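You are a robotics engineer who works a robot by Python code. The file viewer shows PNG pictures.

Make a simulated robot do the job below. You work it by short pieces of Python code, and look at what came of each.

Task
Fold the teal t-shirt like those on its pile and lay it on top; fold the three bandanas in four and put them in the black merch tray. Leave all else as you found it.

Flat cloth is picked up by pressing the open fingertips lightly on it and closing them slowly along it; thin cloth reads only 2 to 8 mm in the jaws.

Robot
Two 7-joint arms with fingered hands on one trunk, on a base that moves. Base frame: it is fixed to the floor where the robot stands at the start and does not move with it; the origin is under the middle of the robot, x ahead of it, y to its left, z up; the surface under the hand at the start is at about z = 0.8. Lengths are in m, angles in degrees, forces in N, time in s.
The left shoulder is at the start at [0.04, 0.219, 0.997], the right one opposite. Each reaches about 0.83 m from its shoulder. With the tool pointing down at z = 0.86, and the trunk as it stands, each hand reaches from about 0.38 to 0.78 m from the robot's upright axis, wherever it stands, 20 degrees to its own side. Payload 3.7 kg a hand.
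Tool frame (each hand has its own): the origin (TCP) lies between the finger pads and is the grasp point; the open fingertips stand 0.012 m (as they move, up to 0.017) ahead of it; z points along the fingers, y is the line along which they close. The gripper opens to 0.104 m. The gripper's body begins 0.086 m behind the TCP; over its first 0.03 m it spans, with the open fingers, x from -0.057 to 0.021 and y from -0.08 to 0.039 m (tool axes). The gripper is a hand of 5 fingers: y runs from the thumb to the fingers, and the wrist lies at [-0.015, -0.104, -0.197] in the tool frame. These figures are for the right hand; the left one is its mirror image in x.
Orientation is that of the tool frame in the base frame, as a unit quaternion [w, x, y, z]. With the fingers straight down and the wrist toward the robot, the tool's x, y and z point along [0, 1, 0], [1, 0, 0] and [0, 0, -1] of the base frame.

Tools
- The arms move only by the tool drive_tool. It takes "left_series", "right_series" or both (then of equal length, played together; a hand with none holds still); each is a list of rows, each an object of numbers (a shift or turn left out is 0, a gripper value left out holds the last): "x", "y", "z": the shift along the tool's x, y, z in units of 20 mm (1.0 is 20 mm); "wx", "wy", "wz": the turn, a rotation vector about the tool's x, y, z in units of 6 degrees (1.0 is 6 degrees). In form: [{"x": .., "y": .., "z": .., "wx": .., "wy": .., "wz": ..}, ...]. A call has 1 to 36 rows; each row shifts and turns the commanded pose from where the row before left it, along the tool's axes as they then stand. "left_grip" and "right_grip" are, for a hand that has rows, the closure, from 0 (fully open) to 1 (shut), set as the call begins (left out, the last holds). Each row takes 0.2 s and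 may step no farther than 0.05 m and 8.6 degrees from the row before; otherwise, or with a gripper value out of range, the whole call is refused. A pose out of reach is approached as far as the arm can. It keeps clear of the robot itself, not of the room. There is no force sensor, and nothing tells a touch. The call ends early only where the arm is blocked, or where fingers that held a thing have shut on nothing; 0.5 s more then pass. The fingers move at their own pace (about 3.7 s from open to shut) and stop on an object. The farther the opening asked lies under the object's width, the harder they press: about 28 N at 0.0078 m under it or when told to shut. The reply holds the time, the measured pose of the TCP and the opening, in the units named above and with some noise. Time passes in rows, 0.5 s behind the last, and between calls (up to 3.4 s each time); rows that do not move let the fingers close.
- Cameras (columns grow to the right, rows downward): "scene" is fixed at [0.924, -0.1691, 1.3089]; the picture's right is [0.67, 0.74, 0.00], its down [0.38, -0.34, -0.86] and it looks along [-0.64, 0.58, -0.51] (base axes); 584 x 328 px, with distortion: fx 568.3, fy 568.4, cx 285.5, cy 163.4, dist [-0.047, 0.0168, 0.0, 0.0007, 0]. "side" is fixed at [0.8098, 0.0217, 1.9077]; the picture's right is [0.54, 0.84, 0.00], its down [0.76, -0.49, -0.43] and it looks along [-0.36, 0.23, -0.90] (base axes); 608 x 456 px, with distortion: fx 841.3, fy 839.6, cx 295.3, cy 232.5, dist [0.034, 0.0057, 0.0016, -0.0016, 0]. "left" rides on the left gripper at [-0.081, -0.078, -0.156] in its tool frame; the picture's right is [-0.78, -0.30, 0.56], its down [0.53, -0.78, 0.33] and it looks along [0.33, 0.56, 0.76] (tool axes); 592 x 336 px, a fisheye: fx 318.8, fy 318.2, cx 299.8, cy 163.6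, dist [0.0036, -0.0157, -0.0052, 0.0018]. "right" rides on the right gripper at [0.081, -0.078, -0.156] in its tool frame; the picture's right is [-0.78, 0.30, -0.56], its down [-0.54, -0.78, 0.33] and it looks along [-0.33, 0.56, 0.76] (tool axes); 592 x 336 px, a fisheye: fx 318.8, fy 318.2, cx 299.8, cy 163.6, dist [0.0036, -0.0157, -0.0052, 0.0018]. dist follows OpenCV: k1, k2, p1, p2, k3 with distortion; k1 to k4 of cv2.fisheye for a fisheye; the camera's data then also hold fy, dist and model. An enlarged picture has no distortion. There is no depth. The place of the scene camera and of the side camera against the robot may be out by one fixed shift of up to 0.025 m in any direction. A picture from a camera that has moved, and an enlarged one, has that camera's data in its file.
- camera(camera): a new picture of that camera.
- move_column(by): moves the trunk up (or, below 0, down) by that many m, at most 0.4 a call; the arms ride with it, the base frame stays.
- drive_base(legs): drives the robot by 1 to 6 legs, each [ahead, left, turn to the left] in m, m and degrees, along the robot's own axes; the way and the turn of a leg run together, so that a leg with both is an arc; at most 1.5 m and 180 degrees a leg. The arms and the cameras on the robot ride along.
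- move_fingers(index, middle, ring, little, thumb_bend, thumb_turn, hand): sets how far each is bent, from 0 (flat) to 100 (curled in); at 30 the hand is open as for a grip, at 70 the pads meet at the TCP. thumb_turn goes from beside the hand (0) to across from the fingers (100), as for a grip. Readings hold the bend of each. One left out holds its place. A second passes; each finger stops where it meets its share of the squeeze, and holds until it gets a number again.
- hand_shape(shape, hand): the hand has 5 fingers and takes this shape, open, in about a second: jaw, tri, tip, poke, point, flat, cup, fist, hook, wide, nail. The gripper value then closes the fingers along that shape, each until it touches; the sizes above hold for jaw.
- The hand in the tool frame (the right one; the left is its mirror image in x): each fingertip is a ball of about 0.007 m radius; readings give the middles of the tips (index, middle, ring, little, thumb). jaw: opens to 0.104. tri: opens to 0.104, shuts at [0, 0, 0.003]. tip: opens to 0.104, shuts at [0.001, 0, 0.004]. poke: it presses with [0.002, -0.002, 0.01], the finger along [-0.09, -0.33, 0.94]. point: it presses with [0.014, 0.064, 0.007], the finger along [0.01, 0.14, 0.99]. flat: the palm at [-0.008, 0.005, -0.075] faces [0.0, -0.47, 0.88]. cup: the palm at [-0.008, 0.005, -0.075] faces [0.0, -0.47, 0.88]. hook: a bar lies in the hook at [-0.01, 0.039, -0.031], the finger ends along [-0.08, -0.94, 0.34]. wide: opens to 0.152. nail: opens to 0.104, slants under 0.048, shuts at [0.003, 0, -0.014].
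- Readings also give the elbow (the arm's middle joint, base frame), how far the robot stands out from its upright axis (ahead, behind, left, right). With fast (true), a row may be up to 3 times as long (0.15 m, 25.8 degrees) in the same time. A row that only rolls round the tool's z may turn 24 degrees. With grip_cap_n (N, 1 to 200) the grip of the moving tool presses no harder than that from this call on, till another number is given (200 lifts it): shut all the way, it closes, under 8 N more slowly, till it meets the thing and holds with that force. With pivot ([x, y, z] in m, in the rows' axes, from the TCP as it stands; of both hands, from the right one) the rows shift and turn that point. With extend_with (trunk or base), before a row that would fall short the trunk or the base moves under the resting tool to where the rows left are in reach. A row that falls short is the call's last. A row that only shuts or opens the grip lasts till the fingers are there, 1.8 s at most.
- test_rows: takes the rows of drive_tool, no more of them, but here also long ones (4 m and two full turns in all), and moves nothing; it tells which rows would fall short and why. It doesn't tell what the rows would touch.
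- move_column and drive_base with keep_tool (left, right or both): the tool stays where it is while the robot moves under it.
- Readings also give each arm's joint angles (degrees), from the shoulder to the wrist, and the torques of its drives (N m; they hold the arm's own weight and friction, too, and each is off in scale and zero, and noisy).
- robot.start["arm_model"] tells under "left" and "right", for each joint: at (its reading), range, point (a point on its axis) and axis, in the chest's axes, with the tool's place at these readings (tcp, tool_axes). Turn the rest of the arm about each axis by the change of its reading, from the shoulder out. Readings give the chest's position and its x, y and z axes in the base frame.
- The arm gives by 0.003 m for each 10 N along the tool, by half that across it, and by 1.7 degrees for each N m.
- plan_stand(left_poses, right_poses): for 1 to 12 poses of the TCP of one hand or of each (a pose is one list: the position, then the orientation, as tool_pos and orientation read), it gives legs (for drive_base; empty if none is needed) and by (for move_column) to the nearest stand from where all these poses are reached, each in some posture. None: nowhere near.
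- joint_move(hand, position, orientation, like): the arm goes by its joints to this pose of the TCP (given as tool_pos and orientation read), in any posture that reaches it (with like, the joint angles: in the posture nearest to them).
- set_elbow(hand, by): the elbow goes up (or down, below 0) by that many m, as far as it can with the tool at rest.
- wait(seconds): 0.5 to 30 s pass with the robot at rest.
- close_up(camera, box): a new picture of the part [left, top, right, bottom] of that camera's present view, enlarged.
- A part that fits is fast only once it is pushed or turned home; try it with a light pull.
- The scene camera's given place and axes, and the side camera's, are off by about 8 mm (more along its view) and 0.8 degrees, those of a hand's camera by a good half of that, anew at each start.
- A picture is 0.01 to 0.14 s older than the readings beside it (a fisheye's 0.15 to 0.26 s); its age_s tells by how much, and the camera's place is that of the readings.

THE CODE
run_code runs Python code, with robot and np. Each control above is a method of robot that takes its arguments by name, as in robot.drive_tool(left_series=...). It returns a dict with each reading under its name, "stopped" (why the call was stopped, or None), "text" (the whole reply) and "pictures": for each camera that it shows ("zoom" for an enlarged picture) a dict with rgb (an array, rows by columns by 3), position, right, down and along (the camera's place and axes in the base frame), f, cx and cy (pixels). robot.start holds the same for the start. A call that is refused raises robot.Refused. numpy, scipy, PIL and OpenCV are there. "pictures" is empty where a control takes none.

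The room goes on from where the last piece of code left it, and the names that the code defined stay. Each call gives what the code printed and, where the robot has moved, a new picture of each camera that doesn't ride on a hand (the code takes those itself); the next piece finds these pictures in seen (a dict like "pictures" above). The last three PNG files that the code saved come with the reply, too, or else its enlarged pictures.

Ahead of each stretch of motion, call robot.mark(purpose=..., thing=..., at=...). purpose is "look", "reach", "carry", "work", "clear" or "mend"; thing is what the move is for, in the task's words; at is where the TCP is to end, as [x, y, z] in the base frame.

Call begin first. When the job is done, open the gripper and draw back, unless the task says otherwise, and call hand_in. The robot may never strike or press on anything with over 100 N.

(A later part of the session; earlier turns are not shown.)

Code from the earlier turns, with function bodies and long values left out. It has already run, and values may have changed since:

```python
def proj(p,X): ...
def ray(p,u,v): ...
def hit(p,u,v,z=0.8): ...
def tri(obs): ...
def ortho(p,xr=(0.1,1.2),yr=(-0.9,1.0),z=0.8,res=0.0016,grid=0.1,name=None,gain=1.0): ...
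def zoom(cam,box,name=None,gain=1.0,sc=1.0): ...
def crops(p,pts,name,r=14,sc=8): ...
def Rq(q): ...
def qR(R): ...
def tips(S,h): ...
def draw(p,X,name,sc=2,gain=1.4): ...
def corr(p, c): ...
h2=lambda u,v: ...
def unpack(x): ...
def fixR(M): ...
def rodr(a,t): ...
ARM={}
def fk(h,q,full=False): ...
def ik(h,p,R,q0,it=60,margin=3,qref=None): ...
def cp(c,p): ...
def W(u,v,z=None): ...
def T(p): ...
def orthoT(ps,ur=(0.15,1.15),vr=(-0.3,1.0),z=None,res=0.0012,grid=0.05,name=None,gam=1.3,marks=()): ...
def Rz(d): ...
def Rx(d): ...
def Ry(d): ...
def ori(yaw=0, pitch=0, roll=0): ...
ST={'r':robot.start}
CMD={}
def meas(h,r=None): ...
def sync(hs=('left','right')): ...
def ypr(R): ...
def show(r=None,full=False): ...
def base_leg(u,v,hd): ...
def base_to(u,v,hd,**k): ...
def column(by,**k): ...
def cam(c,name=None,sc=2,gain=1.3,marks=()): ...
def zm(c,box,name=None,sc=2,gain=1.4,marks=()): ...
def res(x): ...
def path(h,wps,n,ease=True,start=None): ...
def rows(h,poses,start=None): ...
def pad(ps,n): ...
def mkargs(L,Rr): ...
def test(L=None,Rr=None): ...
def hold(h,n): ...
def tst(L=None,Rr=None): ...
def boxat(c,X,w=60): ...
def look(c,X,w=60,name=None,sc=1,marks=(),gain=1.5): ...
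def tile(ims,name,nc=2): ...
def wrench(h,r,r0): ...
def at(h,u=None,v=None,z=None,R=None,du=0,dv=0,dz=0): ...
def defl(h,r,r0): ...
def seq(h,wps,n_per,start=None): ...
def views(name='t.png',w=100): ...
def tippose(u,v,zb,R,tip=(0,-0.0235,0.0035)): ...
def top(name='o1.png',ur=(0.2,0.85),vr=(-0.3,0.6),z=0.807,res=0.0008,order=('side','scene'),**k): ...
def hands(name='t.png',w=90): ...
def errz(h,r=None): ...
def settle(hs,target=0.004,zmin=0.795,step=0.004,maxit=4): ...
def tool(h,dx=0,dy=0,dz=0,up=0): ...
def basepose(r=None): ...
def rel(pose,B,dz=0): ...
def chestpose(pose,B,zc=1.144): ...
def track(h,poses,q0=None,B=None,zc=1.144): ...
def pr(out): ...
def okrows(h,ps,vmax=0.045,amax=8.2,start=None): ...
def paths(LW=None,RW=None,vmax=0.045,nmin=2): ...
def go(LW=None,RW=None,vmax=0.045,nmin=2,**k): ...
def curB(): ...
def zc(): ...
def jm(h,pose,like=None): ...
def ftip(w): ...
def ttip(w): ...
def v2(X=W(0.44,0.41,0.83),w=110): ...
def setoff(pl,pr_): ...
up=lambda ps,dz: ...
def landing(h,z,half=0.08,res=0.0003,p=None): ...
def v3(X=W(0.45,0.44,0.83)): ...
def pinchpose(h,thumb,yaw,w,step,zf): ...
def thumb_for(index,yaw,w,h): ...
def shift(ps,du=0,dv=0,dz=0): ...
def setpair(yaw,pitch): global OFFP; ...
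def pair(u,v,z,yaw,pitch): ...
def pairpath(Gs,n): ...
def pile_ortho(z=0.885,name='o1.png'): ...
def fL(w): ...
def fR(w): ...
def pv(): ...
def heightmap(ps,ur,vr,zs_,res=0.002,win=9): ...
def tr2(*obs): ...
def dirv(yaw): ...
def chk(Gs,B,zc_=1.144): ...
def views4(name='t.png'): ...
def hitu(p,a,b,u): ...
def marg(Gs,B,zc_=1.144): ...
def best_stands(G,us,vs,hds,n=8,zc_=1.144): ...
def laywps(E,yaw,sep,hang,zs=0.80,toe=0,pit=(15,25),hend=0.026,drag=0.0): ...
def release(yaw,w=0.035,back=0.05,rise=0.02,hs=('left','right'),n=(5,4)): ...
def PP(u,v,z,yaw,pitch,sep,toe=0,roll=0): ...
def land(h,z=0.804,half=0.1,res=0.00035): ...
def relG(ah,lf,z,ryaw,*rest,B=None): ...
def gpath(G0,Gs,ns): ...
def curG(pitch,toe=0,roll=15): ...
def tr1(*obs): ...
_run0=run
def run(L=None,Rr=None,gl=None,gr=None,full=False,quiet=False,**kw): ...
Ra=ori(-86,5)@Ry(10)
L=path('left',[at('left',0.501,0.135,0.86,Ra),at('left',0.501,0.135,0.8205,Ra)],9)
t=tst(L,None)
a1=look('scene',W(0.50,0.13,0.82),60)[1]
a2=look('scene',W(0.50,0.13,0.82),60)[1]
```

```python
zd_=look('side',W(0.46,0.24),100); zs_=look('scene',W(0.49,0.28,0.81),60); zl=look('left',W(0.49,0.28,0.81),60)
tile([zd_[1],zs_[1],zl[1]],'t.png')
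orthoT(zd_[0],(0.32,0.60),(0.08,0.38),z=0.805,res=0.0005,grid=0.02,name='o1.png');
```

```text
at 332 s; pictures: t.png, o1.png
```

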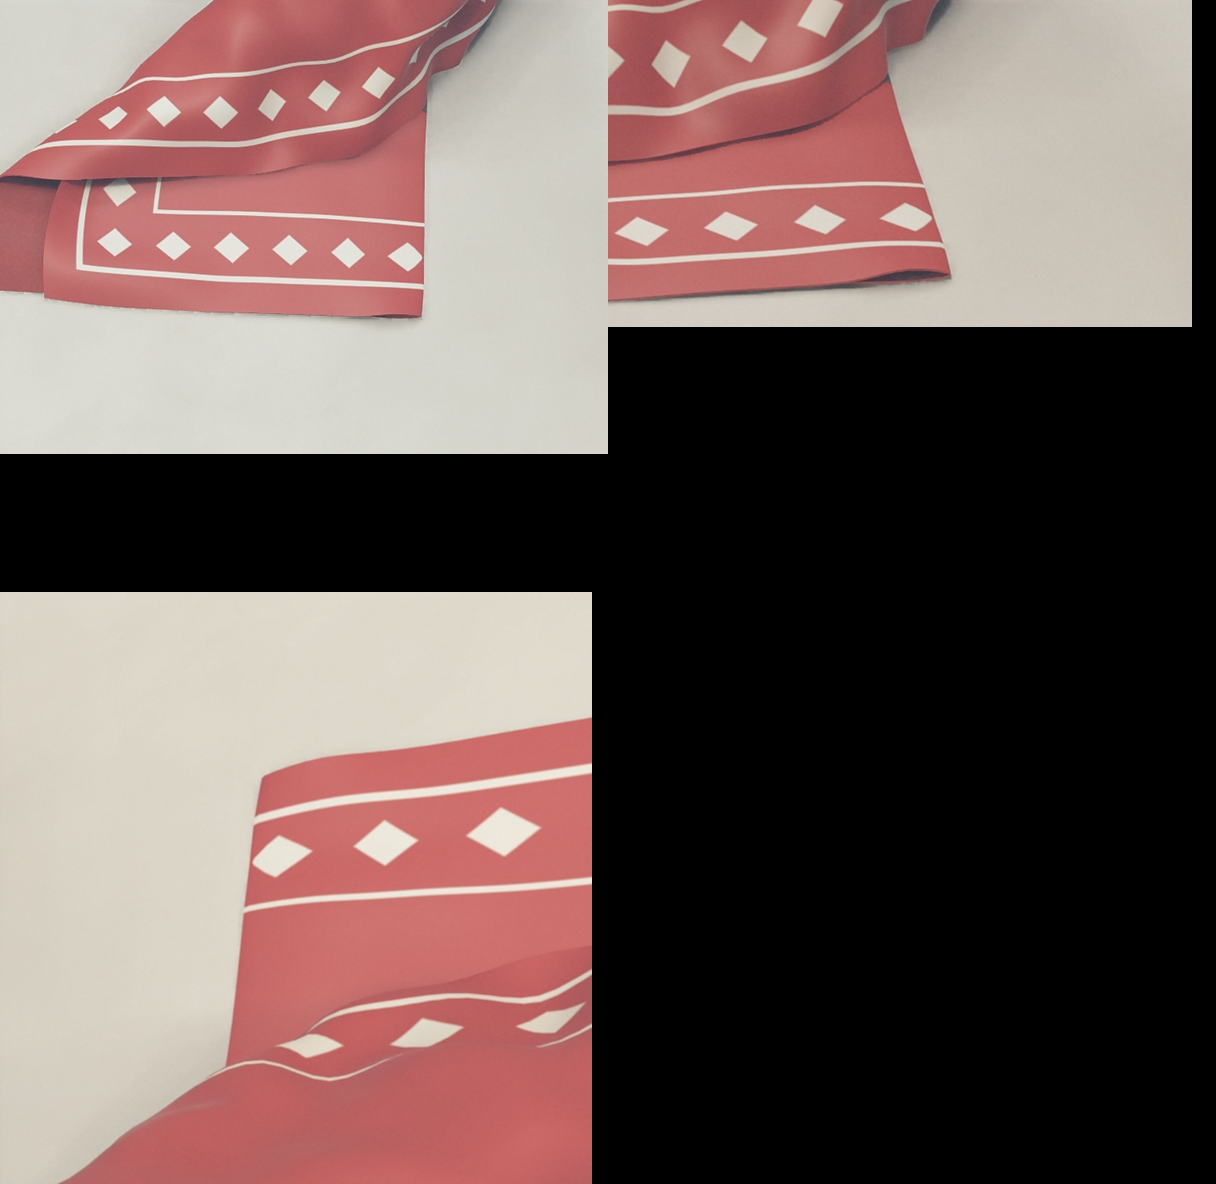

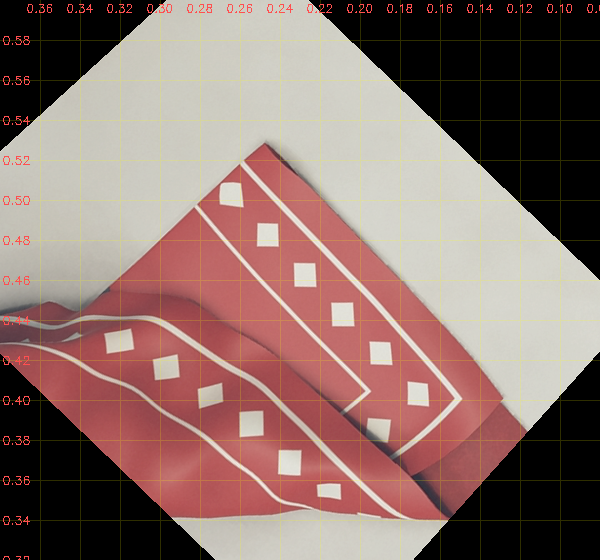

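```python
for roll in (25,35,45):
    LW=[at('left',0.42,0.33,1.12,ori(-40,5)@Ry(roll/2)),at('left',0.42,0.12,1.255,ori(-78,10)@Ry(roll))]; RW=[at('right',0.40,-0.20,0.98,ori(15,0))]
    L,R=paths(LW,RW,0.04); t=tst(L,R)
    if 'short' not in t['text']: break
assert 'short' not in t['text']
robot.mark(purpose='mend',thing='red bandana (untwist the strip)',at=list(L[-1][0]))
run(L,R); robot.wait(seconds=0.5)
views4()
```

```text
['every row is in reach']
t 335.7 stop None base uv [-0.1322  0.1302] hd 1.3 chest z 1.1428
  left [0.4199 0.1206 1.2557] [-77.8  10.1  24.9] w 0.0 tipz [1.2442 1.3042 1.3171 1.3261 1.244 ] err [-0.1  0.6  0.7]
  right [ 0.4001 -0.2003  0.9794] [14.9 -0.1  0.4] w 0.0428 tipz [0.9685 1.019  1.0268 1.034  0.9704] err [ 0.1 -0.3 -0.6]
at 337 s; pictures: scene, side, t.png
```

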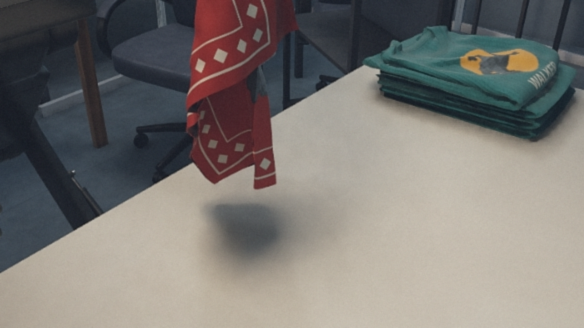

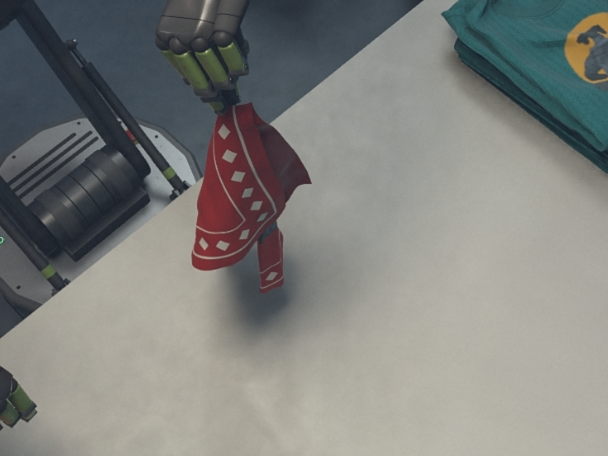

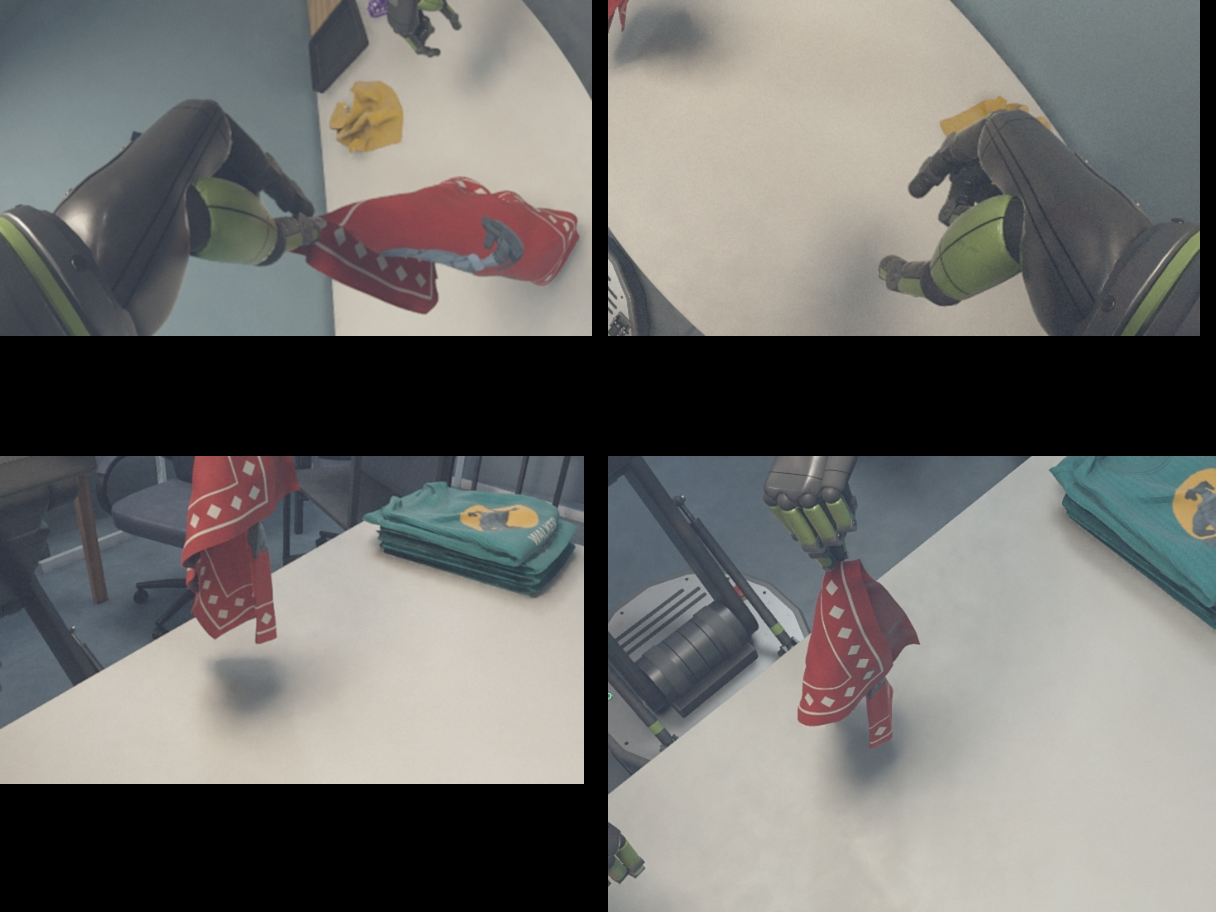

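```python
zs_=zm('scene',[130,40,340,210],'a.png',gain=1.8); zd_=zm('side',[170,150,330,310],None); zr=look('right',W(0.42,0.12,0.93),100)
tile([draw(zd_,[],None,1),zr[1]],'t.png')
print(tr1((cam('scene'),265,187),(cam('side'),271,291)))
```

```text
(array([0.482, 0.117, 0.898]), [0.0001, 0.0001])
at 338 s; pictures: a.png, t.png
```

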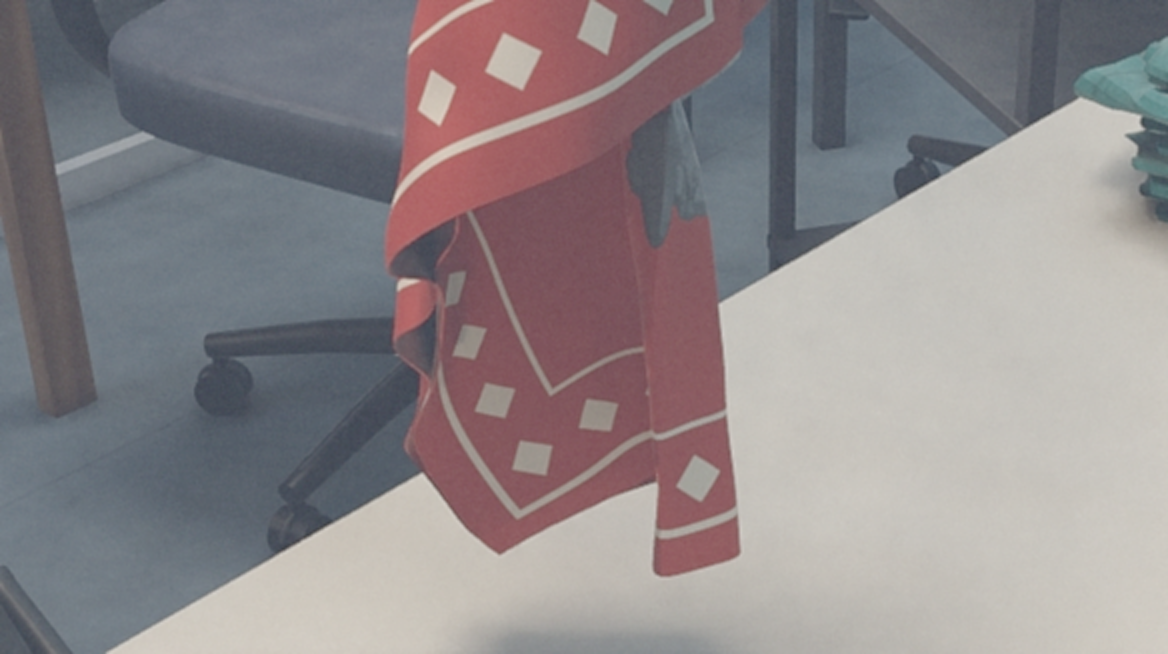

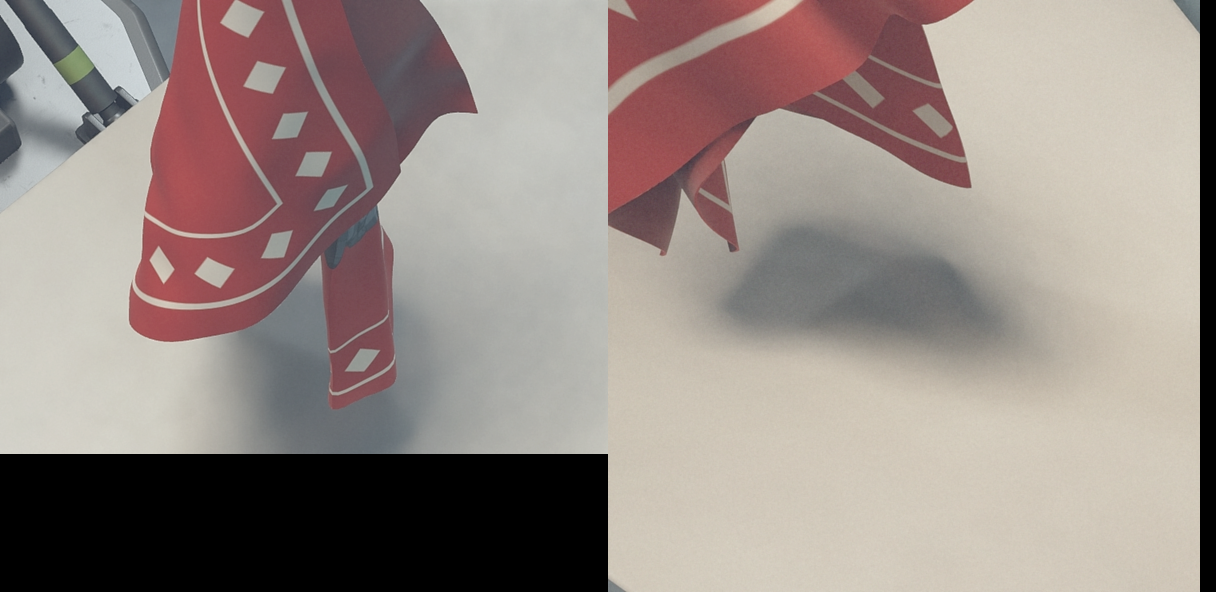

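```python
for yaw,pit,roll,uv in ((45,25,0,(0.37,0.12)),(45,25,-15,(0.37,0.12)),(45,30,15,(0.37,0.12)),(55,25,0,(0.38,0.16)),(45,10,15,(0.37,0.14)),(60,20,20,(0.38,0.16))):
    LW=[at('left',0.40,0.13,1.255,ori(-15,20)@Ry(10)),at('left',uv[0],uv[1],1.245,ori(yaw,pit)@Ry(roll))]
    L,_=paths(LW,None,0.04); print(yaw,pit,roll,uv,len(L)); tst(L,None); pr(track('left',LW,B=curB()))
```

```text
45 25 0 (0.37, 0.12) 20
['every row is in reach']
    m32(j6) | m3(j6)
45 25 -15 (0.37, 0.12) 19
['every row is in reach']
    m32(j6) | m8(j6)
45 30 15 (0.37, 0.12) 20
["left hand would fall short: row 19, 20 (row 19: the arm would meet the robot's body; short by 0.002 m and 3.0 degrees; no clear posture reaches the last pose from here; it does with the base 0.0 m ahead and -0.1 to the left; it does with the tool turned by [-7.0, -11.0, -7.0] degrees about the base axes; with extend_with the robot looks for a place from which the rows are in reach)"]
    m32(j6) | X12(j2)
55 25 0 (0.38, 0.16) 21
['every row is in reach']
    m32(j6) | m1(j6)
45 10 15 (0.37, 0.14) 20
['every row is in reach']
    m32(j6) | X3(j6)
60 20 20 (0.38, 0.16) 22
["left hand would fall short: row 19, 20, 21, 22 (row 19: the arm would meet the robot's body; short by 0.003 m and 5.0 degrees; no clear posture reaches the last pose from here; it does with the base 0.0 m ahead and -0.1 to the left; it does with the tool turned by [-9.0, -27.0, -10.0] degrees about the base axes; with extend_with the robot looks for a place from which the rows are in reach)"]
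    m32(j6) | X98(j2)
at 338 s; pictures: scene, side
```

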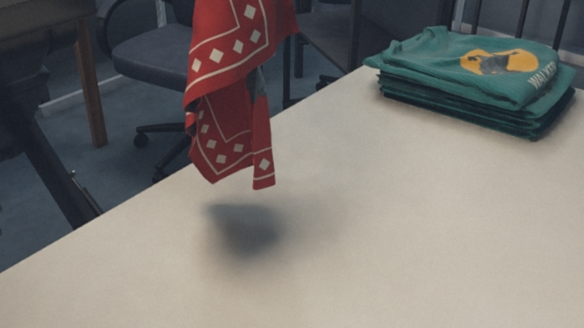

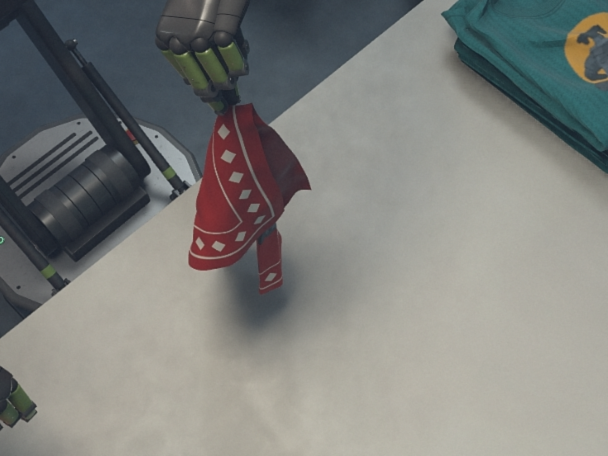

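```python
go([at('left',0.40,0.13,1.255,ori(-15,20)@Ry(10)),at('left',0.38,0.14,1.245,ori(45,25)@Ry(-15))],None,vmax=0.04)
zs_=zm('scene',[130,20,380,220],'a.png',gain=1.8)
tile([draw(cam('left'),[],None,1),look('right',W(0.38,0.14,0.98),130)[1],look('side',W(0.38,0.14,1.0),110)[1]],'t.png')
```

```text
t 342.7 stop None base uv [-0.1322  0.1302] hd 1.3 chest z 1.1425
  left [0.3805 0.1412 1.2458] [ 45.2  25.1 -15. ] w 0.0 tipz [1.2371 1.2865 1.2889 1.29   1.2312] err [0.5 1.2 0.8]
  right [ 0.4003 -0.2008  0.9788] [14.9 -0.1  0.4] w 0.0428 tipz [0.9679 1.0184 1.0262 1.0334 0.9698] err [ 0.3 -0.8 -1.2]
at 343 s; pictures: scene, side, a.png, t.png
```

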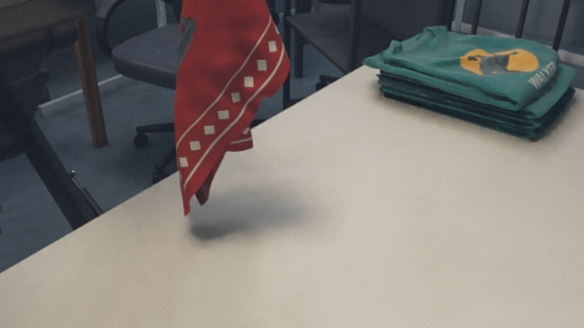

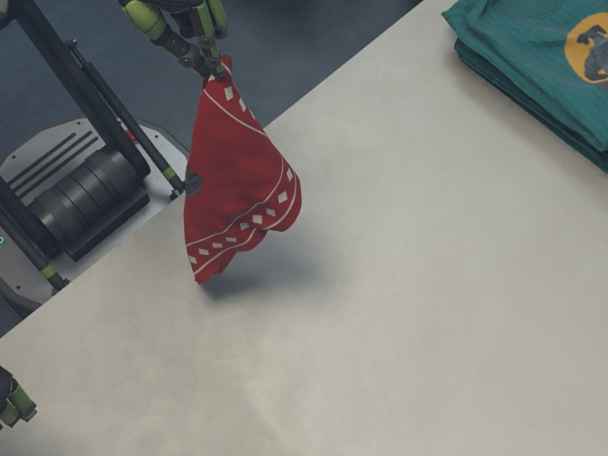

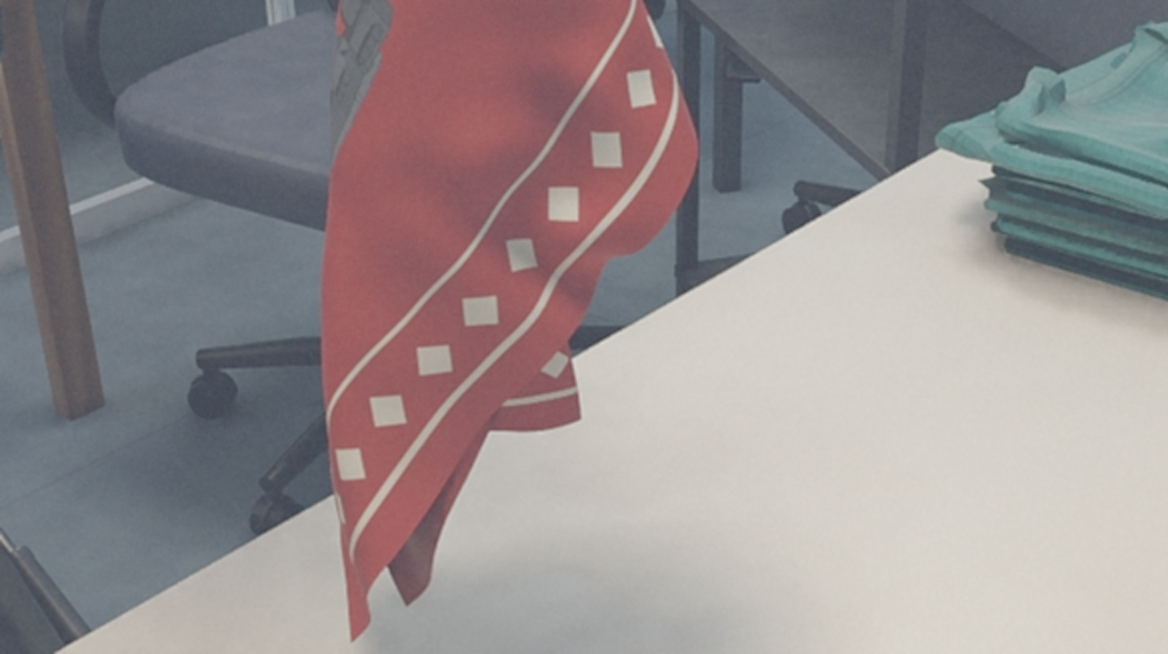

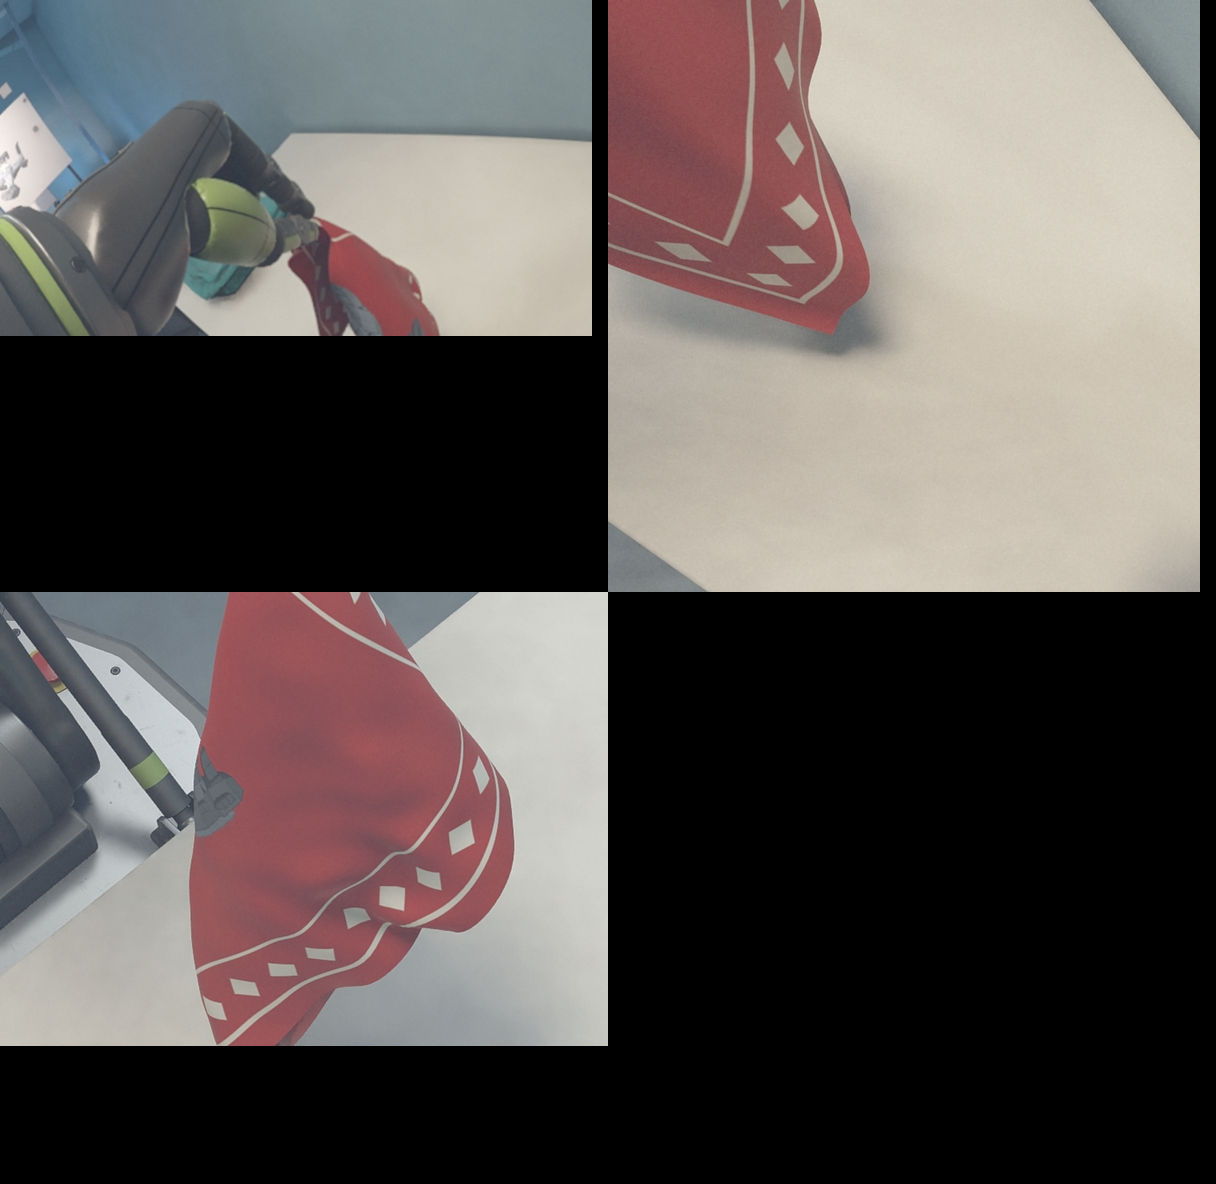

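```python
go([at('left',0.47,0.19,1.15,ori(30,22)@Ry(-10)),at('left',0.56,0.30,1.04,ori(0,18)),at('left',0.555,0.43,0.97,ori(-30,12))],None,vmax=0.035)
zd_=look('side',W(0.44,0.27,0.84),150); zs_=look('scene',W(0.44,0.27,0.86),150)
tile([zd_[1],zs_[1],draw(cam('left'),[],None,1),draw(cam('right'),[],None,1)],'t.png')
```

```text
t 347.6 stop None base uv [-0.1322  0.1303] hd 1.3 chest z 1.1428
  left [0.5548 0.4311 0.9695] [-30.1  12.2  -0.1] w 0.0 tipz [0.9599 1.0138 1.0204 1.0262 0.962 ] err [-0.2  1.1 -0.5]
  right [ 0.4002 -0.1998  0.9796] [14.9 -0.1  0.4] w 0.0428 tipz [0.9687 1.0192 1.027  1.0342 0.9706] err [ 0.2  0.2 -0.4]
at 348 s; pictures: scene, side, t.png
```

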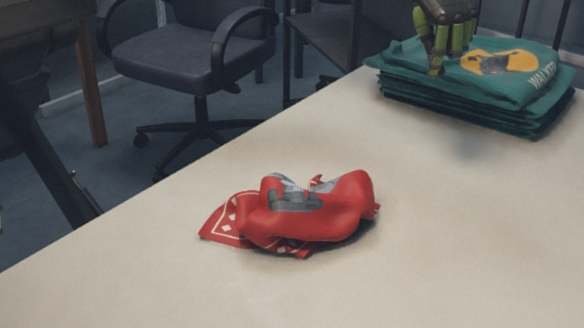

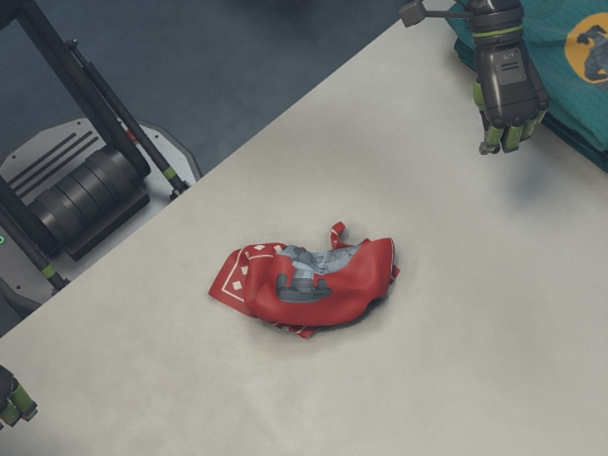

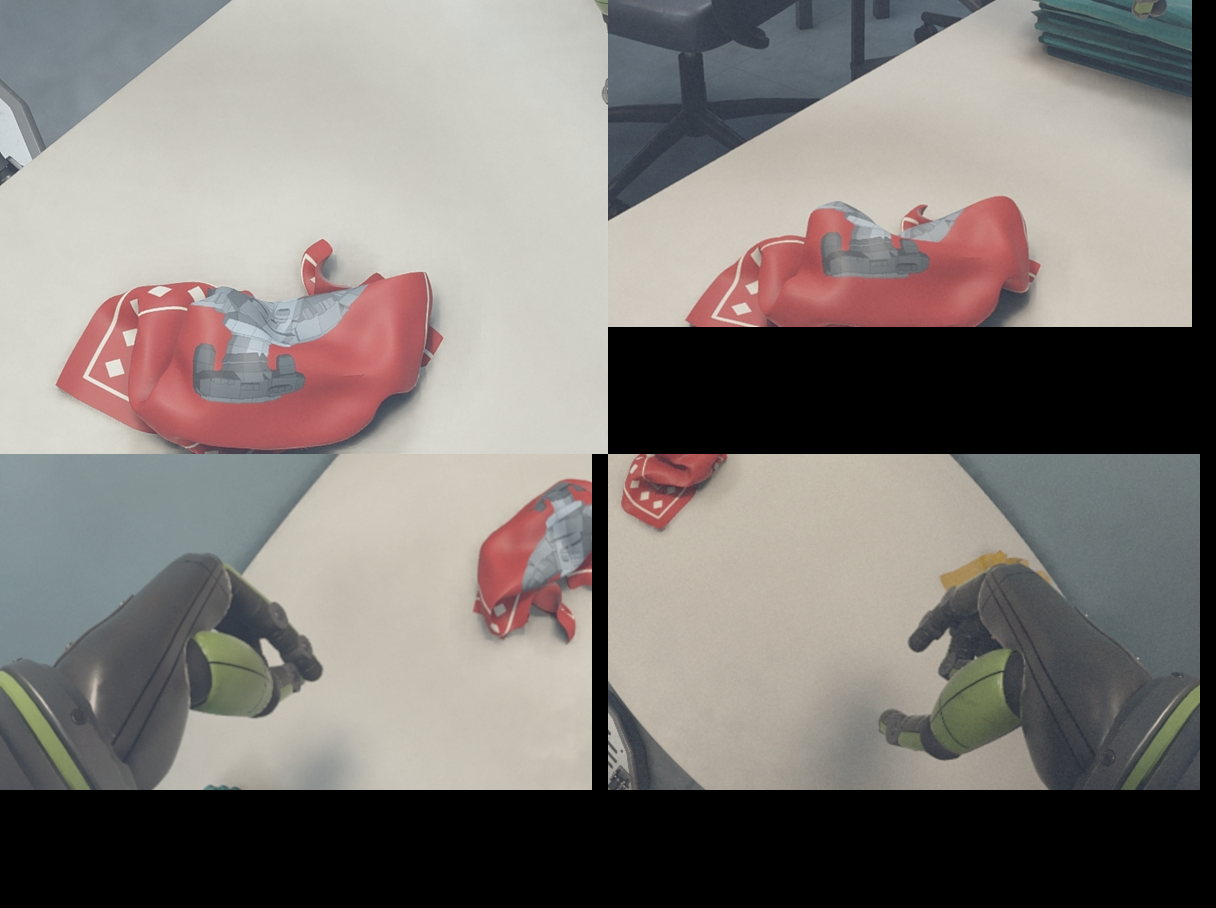

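```python
r=ST['r']; print(r['left_fingertips'],r['left_bend'])
zd_=look('side',W(0.48,0.2,0.82),105,'a.png',sc=2); zs_=look('scene',W(0.48,0.2,0.82),105,'b.png',sc=2)
tile([look('left',W(0.48,0.2,0.82),70)[1],look('right',W(0.48,0.2,0.82),70)[1]],'t.png')
```

```text
[[-0.0074, -0.0028, 0.0021], [0.0087, -0.0036, -0.0533], [0.0251, -0.0057, -0.0605], [0.0368, -0.0086, -0.0671], [0.0053, 0.0013, 0.0008]] [72.0, 97.0, 99.0, 100.0, 70.0, 100.0]
at 348 s; pictures: a.png, b.png, t.png
```

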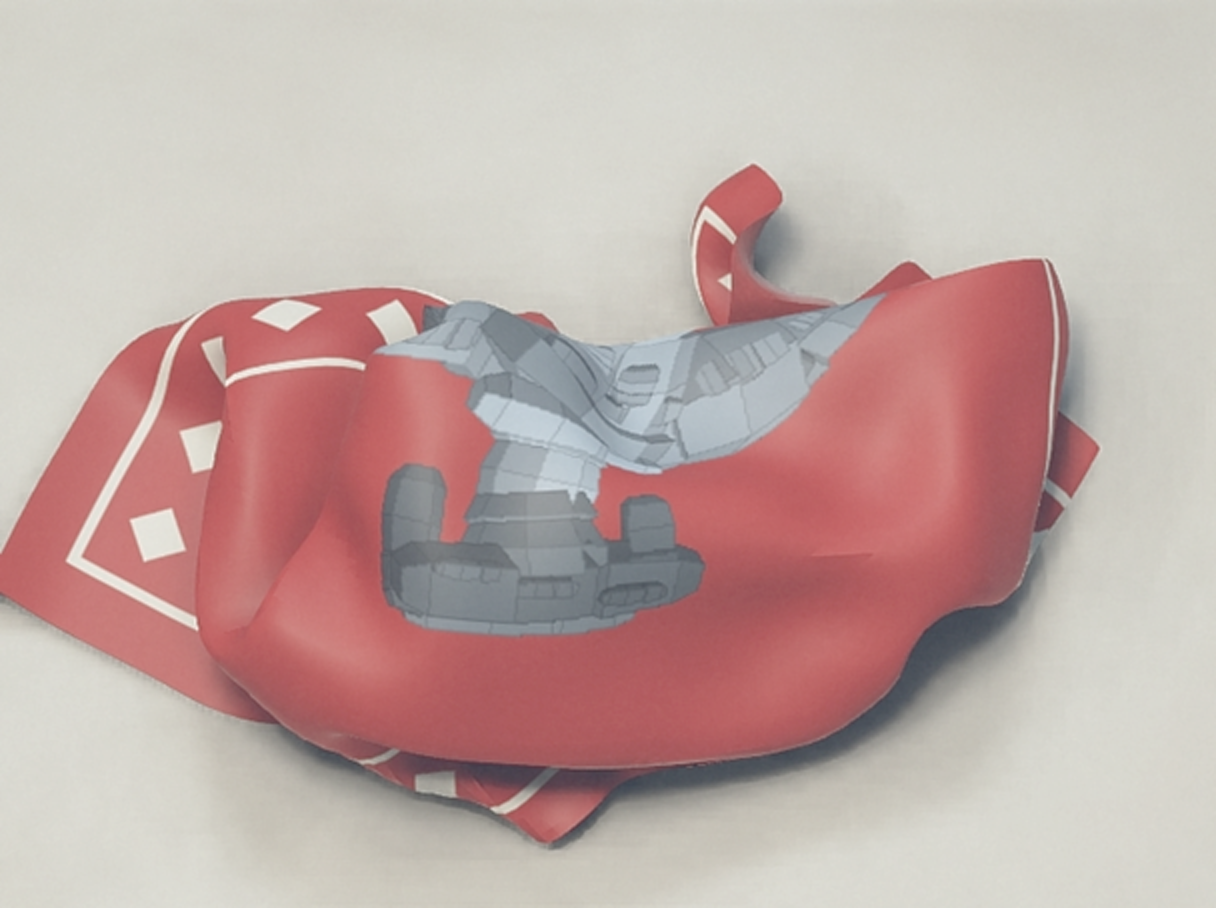

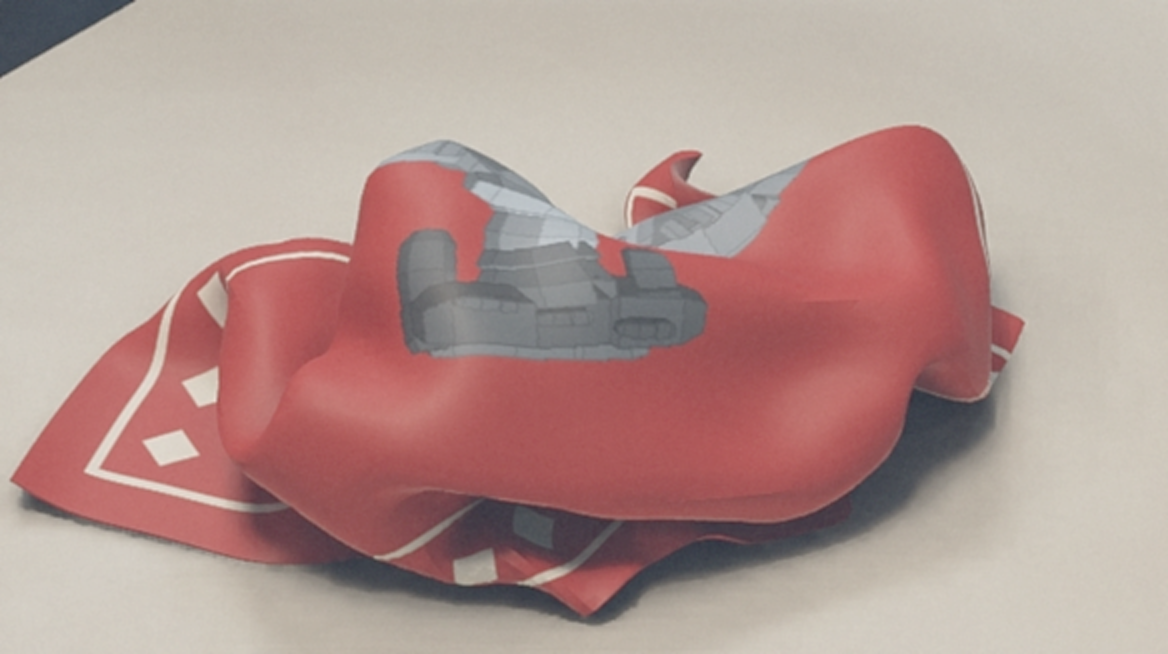

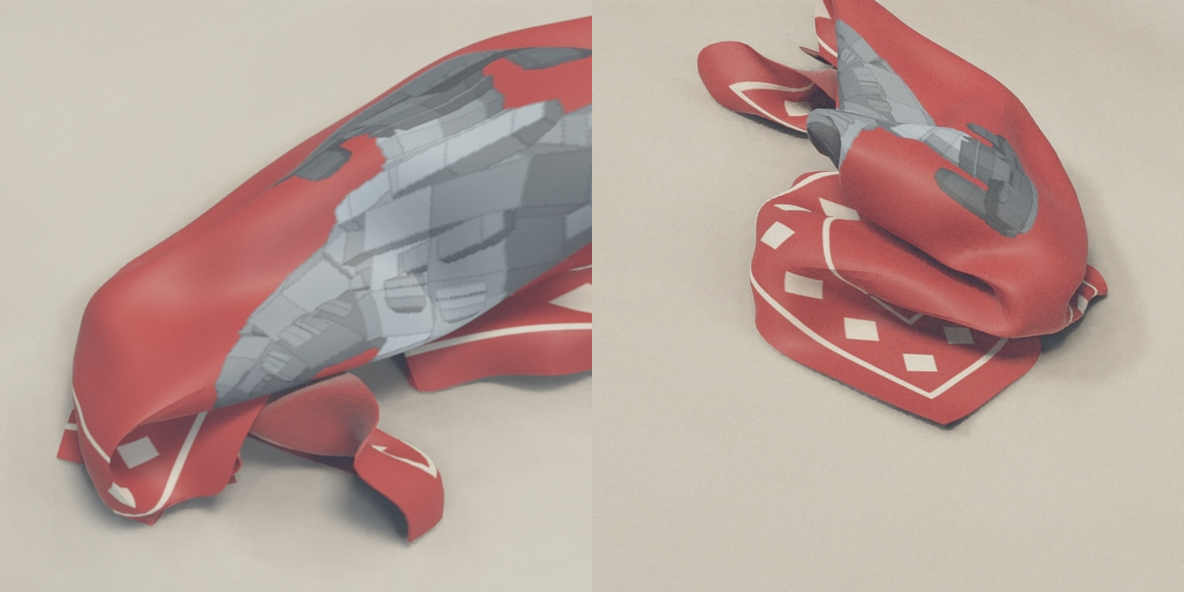

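```python
D_=zd_[0]; S_=zs_[0]
print('tip',tr2((D_,2,580),(S_,12,482)),'diamond',tr2((D_,157,535),(S_,171,446)),'roll',tr2((D_,205,630),(S_,228,455)))
print('other corner',tr2((D_,752,166),(S_,697,151)))
orthoT(D_,(0.34,0.62),(0.04,0.34),z=0.805,res=0.0004,grid=0.02,name='o1.png');
```

```text
tip (array([0.3978, 0.0764, 0.8077]), [0.0012, 0.0012]) diamond (array([0.4152, 0.1124, 0.8052]), [0.0003, 0.0003]) roll (array([0.4473, 0.0995, 0.8257]), [0.0001, 0.0001])
other corner (array([0.4537, 0.2802, 0.8243]), [0.0039, 0.0039])
at 348 s; pictures: o1.png
```

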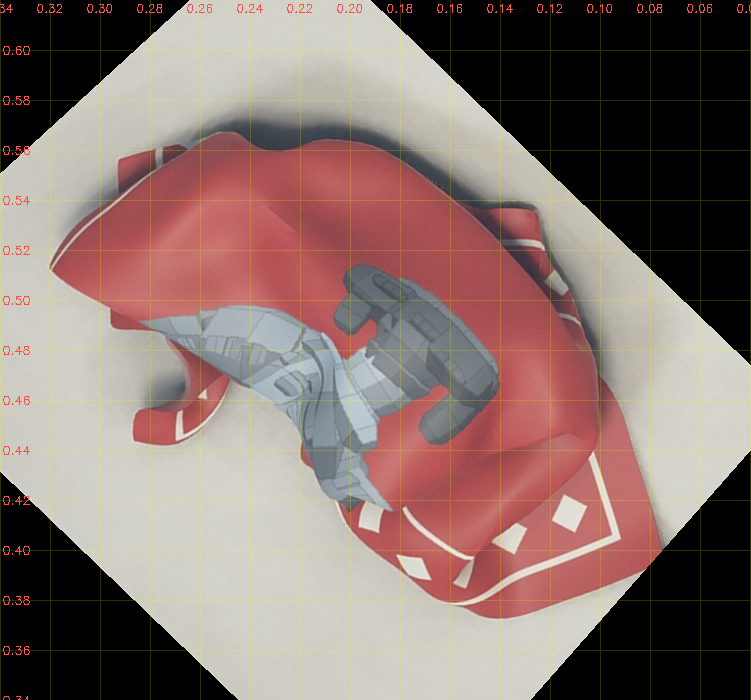

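```python
def gw(w): return float(1-w/0.104)
robot.mark(purpose='mend',thing='red bandana (pick it up by a corner)',at=list(W(0.41,0.102,0.81)))
Ra=ori(65,0)
go([at('left',0.48,0.47,0.99,ori(-30,5))],[at('right',0.40,0.03,0.93,ori(55,0)),at('right',0.409,0.100,0.86,Ra),at('right',0.410,0.102,0.83,Ra)],gl=gw(0.035),gr=gw(0.029),grip_cap_n=9)
a0=land('right',0.803,0.06,0.00022); rf=ST['r']
tile([a0,look('scene',W(0.41,0.1,0.82),50)[1]],'t.png')
```

```text
t 351.0 stop None base uv [-0.1322  0.1303] hd 1.3 chest z 1.1434
  left [0.4802 0.4705 0.9895] [-29.7   5.1  -0.4] w 0.035 tipz [0.9805 1.0285 1.0359 1.0431 0.9774] err [ 0.2  0.5 -0.5]
  right [0.4107 0.101  0.8298] [64.9  0.  -0.2] w 0.0265 tipz [0.8182 0.8695 0.8774 0.8847 0.8201] err [ 0.7 -1.  -0.2]
at 351 s; pictures: scene, side, t.png
```

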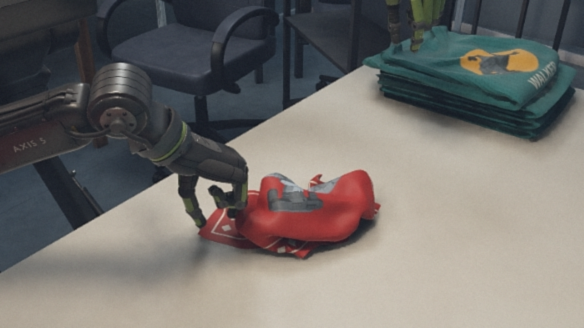

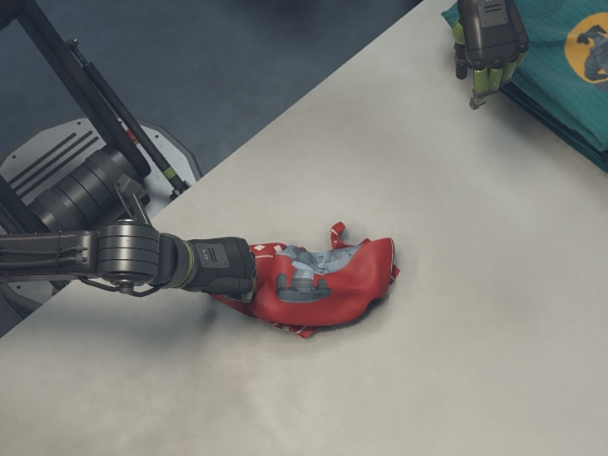

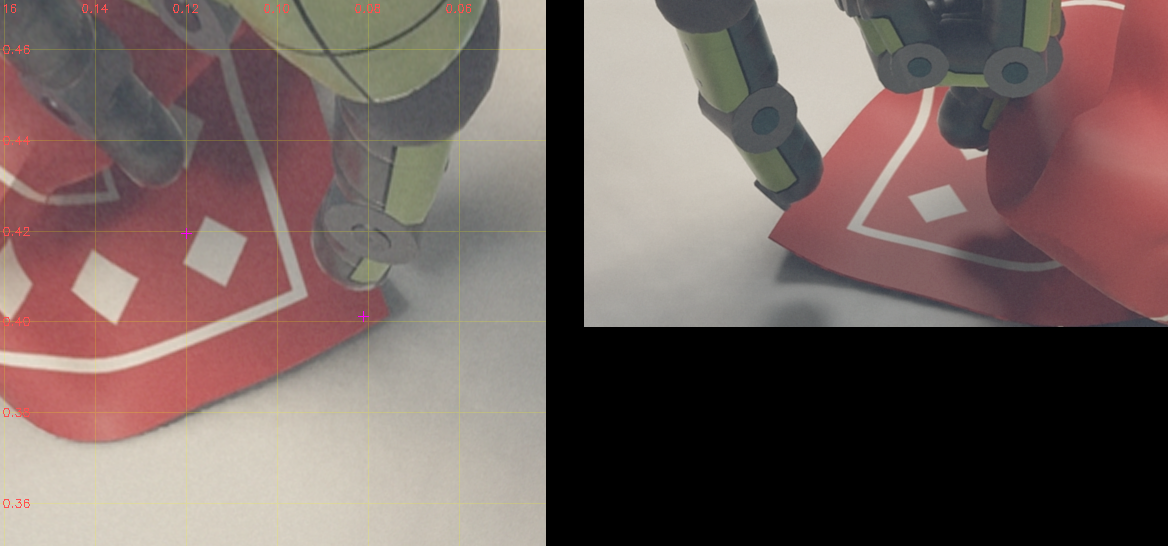

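```python
def ft(h): 
    f=np.array(ST['r'][h+'_fingertips']); print(h,'index',f[0],'thumb',f[4],'w',ST['r'][h+'_width'])
run(None,path('right',[at('right',0.4118,0.1058,0.8068)],3),quiet=True); print(errz('right'),wrench('right',ST['r'],rf))
run(None,hold('right',6),gr=1,quiet=True); ft('right')
a1=look('scene',W(0.41,0.1,0.82),50)[1]; a2=look('right',CMD['right'][0],60)[1]
run(None,path('right',[at('right',z=0.87)],4)); ft('right')
tile([a1,look('scene',W(0.41,0.1,0.85),60)[1],a2,look('right',CMD['right'][0],60)[1]],'t.png')
```

```text
0.005099999999999771 [-1.  -1.2  9.3]
right index [0.0071 0.0024 0.0037] thumb [ 0.0004 -0.0051  0.0036] w 0.0
t 356.9 stop None base uv [-0.1322  0.1302] hd 1.3 chest z 1.1434
  left [0.4798 0.4705 0.9894] [-29.7   5.1  -0.4] w 0.035 tipz [0.9804 1.0284 1.0358 1.043  0.9773] err [-0.2  0.5 -0.6]
  right [0.4126 0.1061 0.87  ] [64.9  0.  -0.2] w 0.0 tipz [0.8598 0.9128 0.9207 0.928  0.8591] err [ 0.8  0.3 -0. ]
right index [0.0018 0.0018 0.0032] thumb [-0.0039 -0.0083  0.0039] w 0.0
at 357 s; pictures: scene, side, t.png
```

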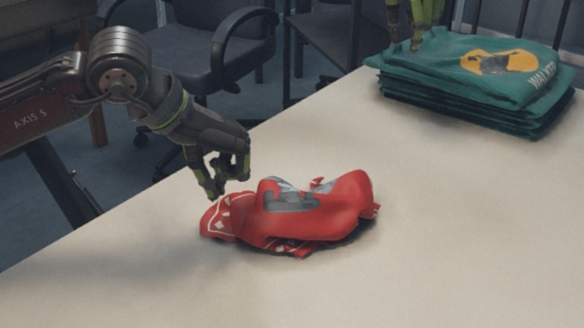

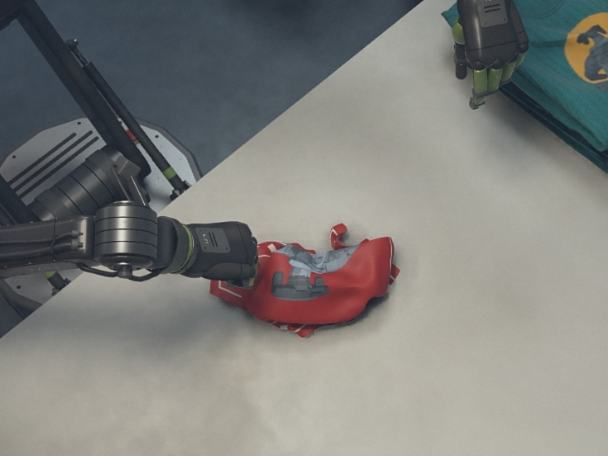

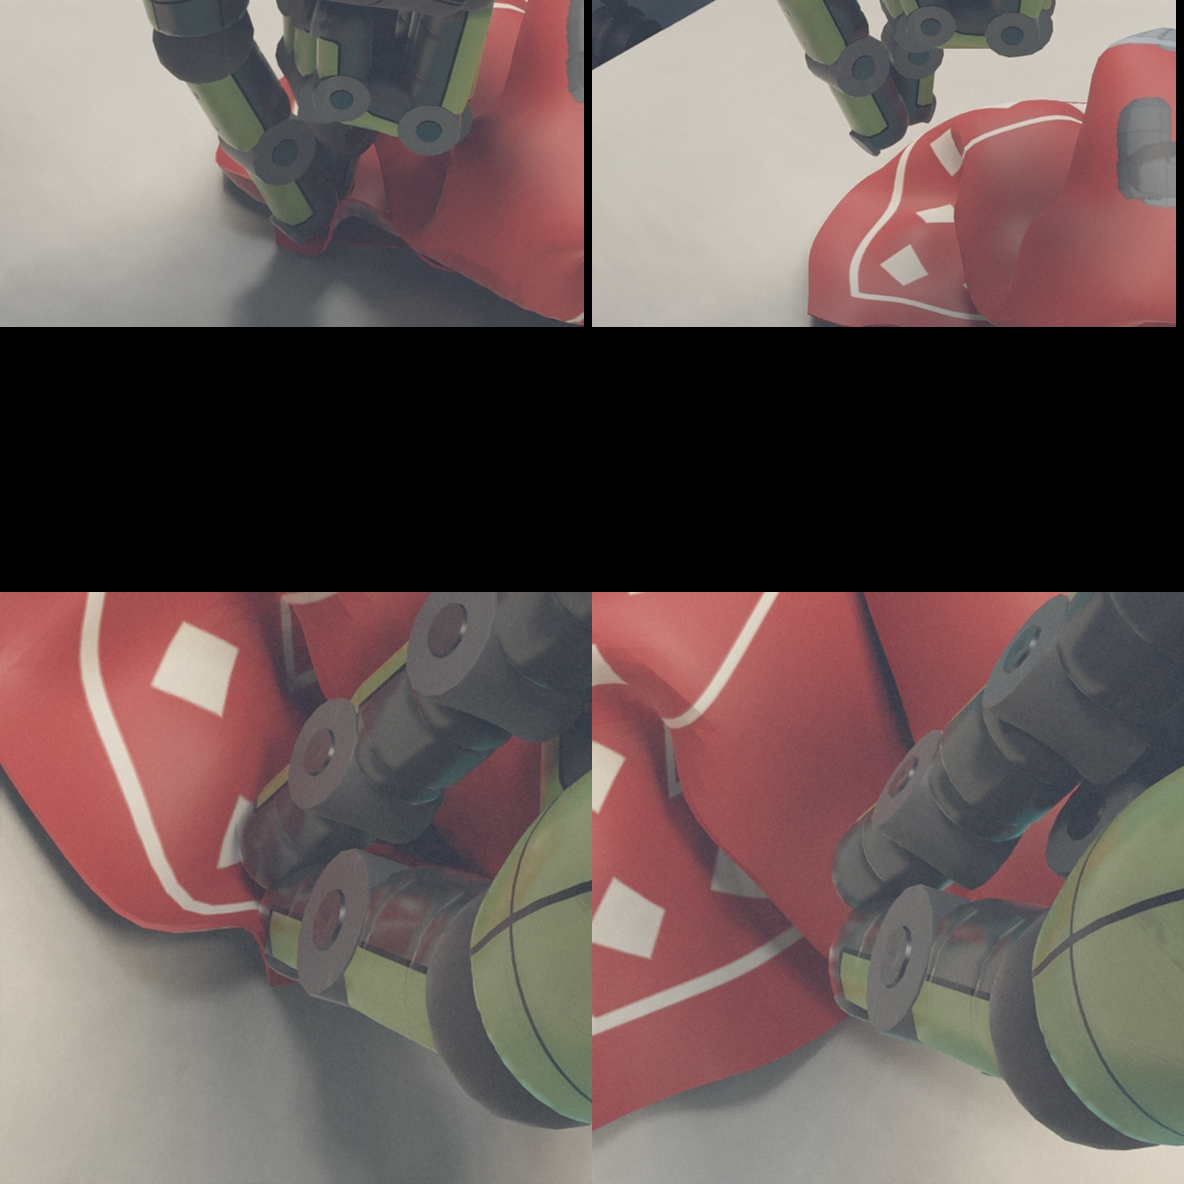

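```python
r=robot.hand_shape(shape='tri',hand='right'); ST['r']=r; print(r['right_width'],r['right_fingertips'],r['right_bend'])
a0=land('right',0.803,0.08,0.00028)
tile([a0,look('scene',W(0.41,0.11,0.82),70)[1],look('left',W(0.45,0.26,0.82),40)[1],look('side',W(0.45,0.26,0.82),50)[1]],'t.png')
```

```text
0.0938 [[0.0089, 0.0562, 0.0039], [-0.0094, 0.0517, 0.0039], [-0.0244, -0.0075, -0.055], [-0.0362, -0.0081, -0.0623], [-0.002, -0.0588, 0.0019]] [33.0, 36.0, 95.0, 96.0, 33.0, 98.0]
at 361 s; pictures: scene, side, t.png
```

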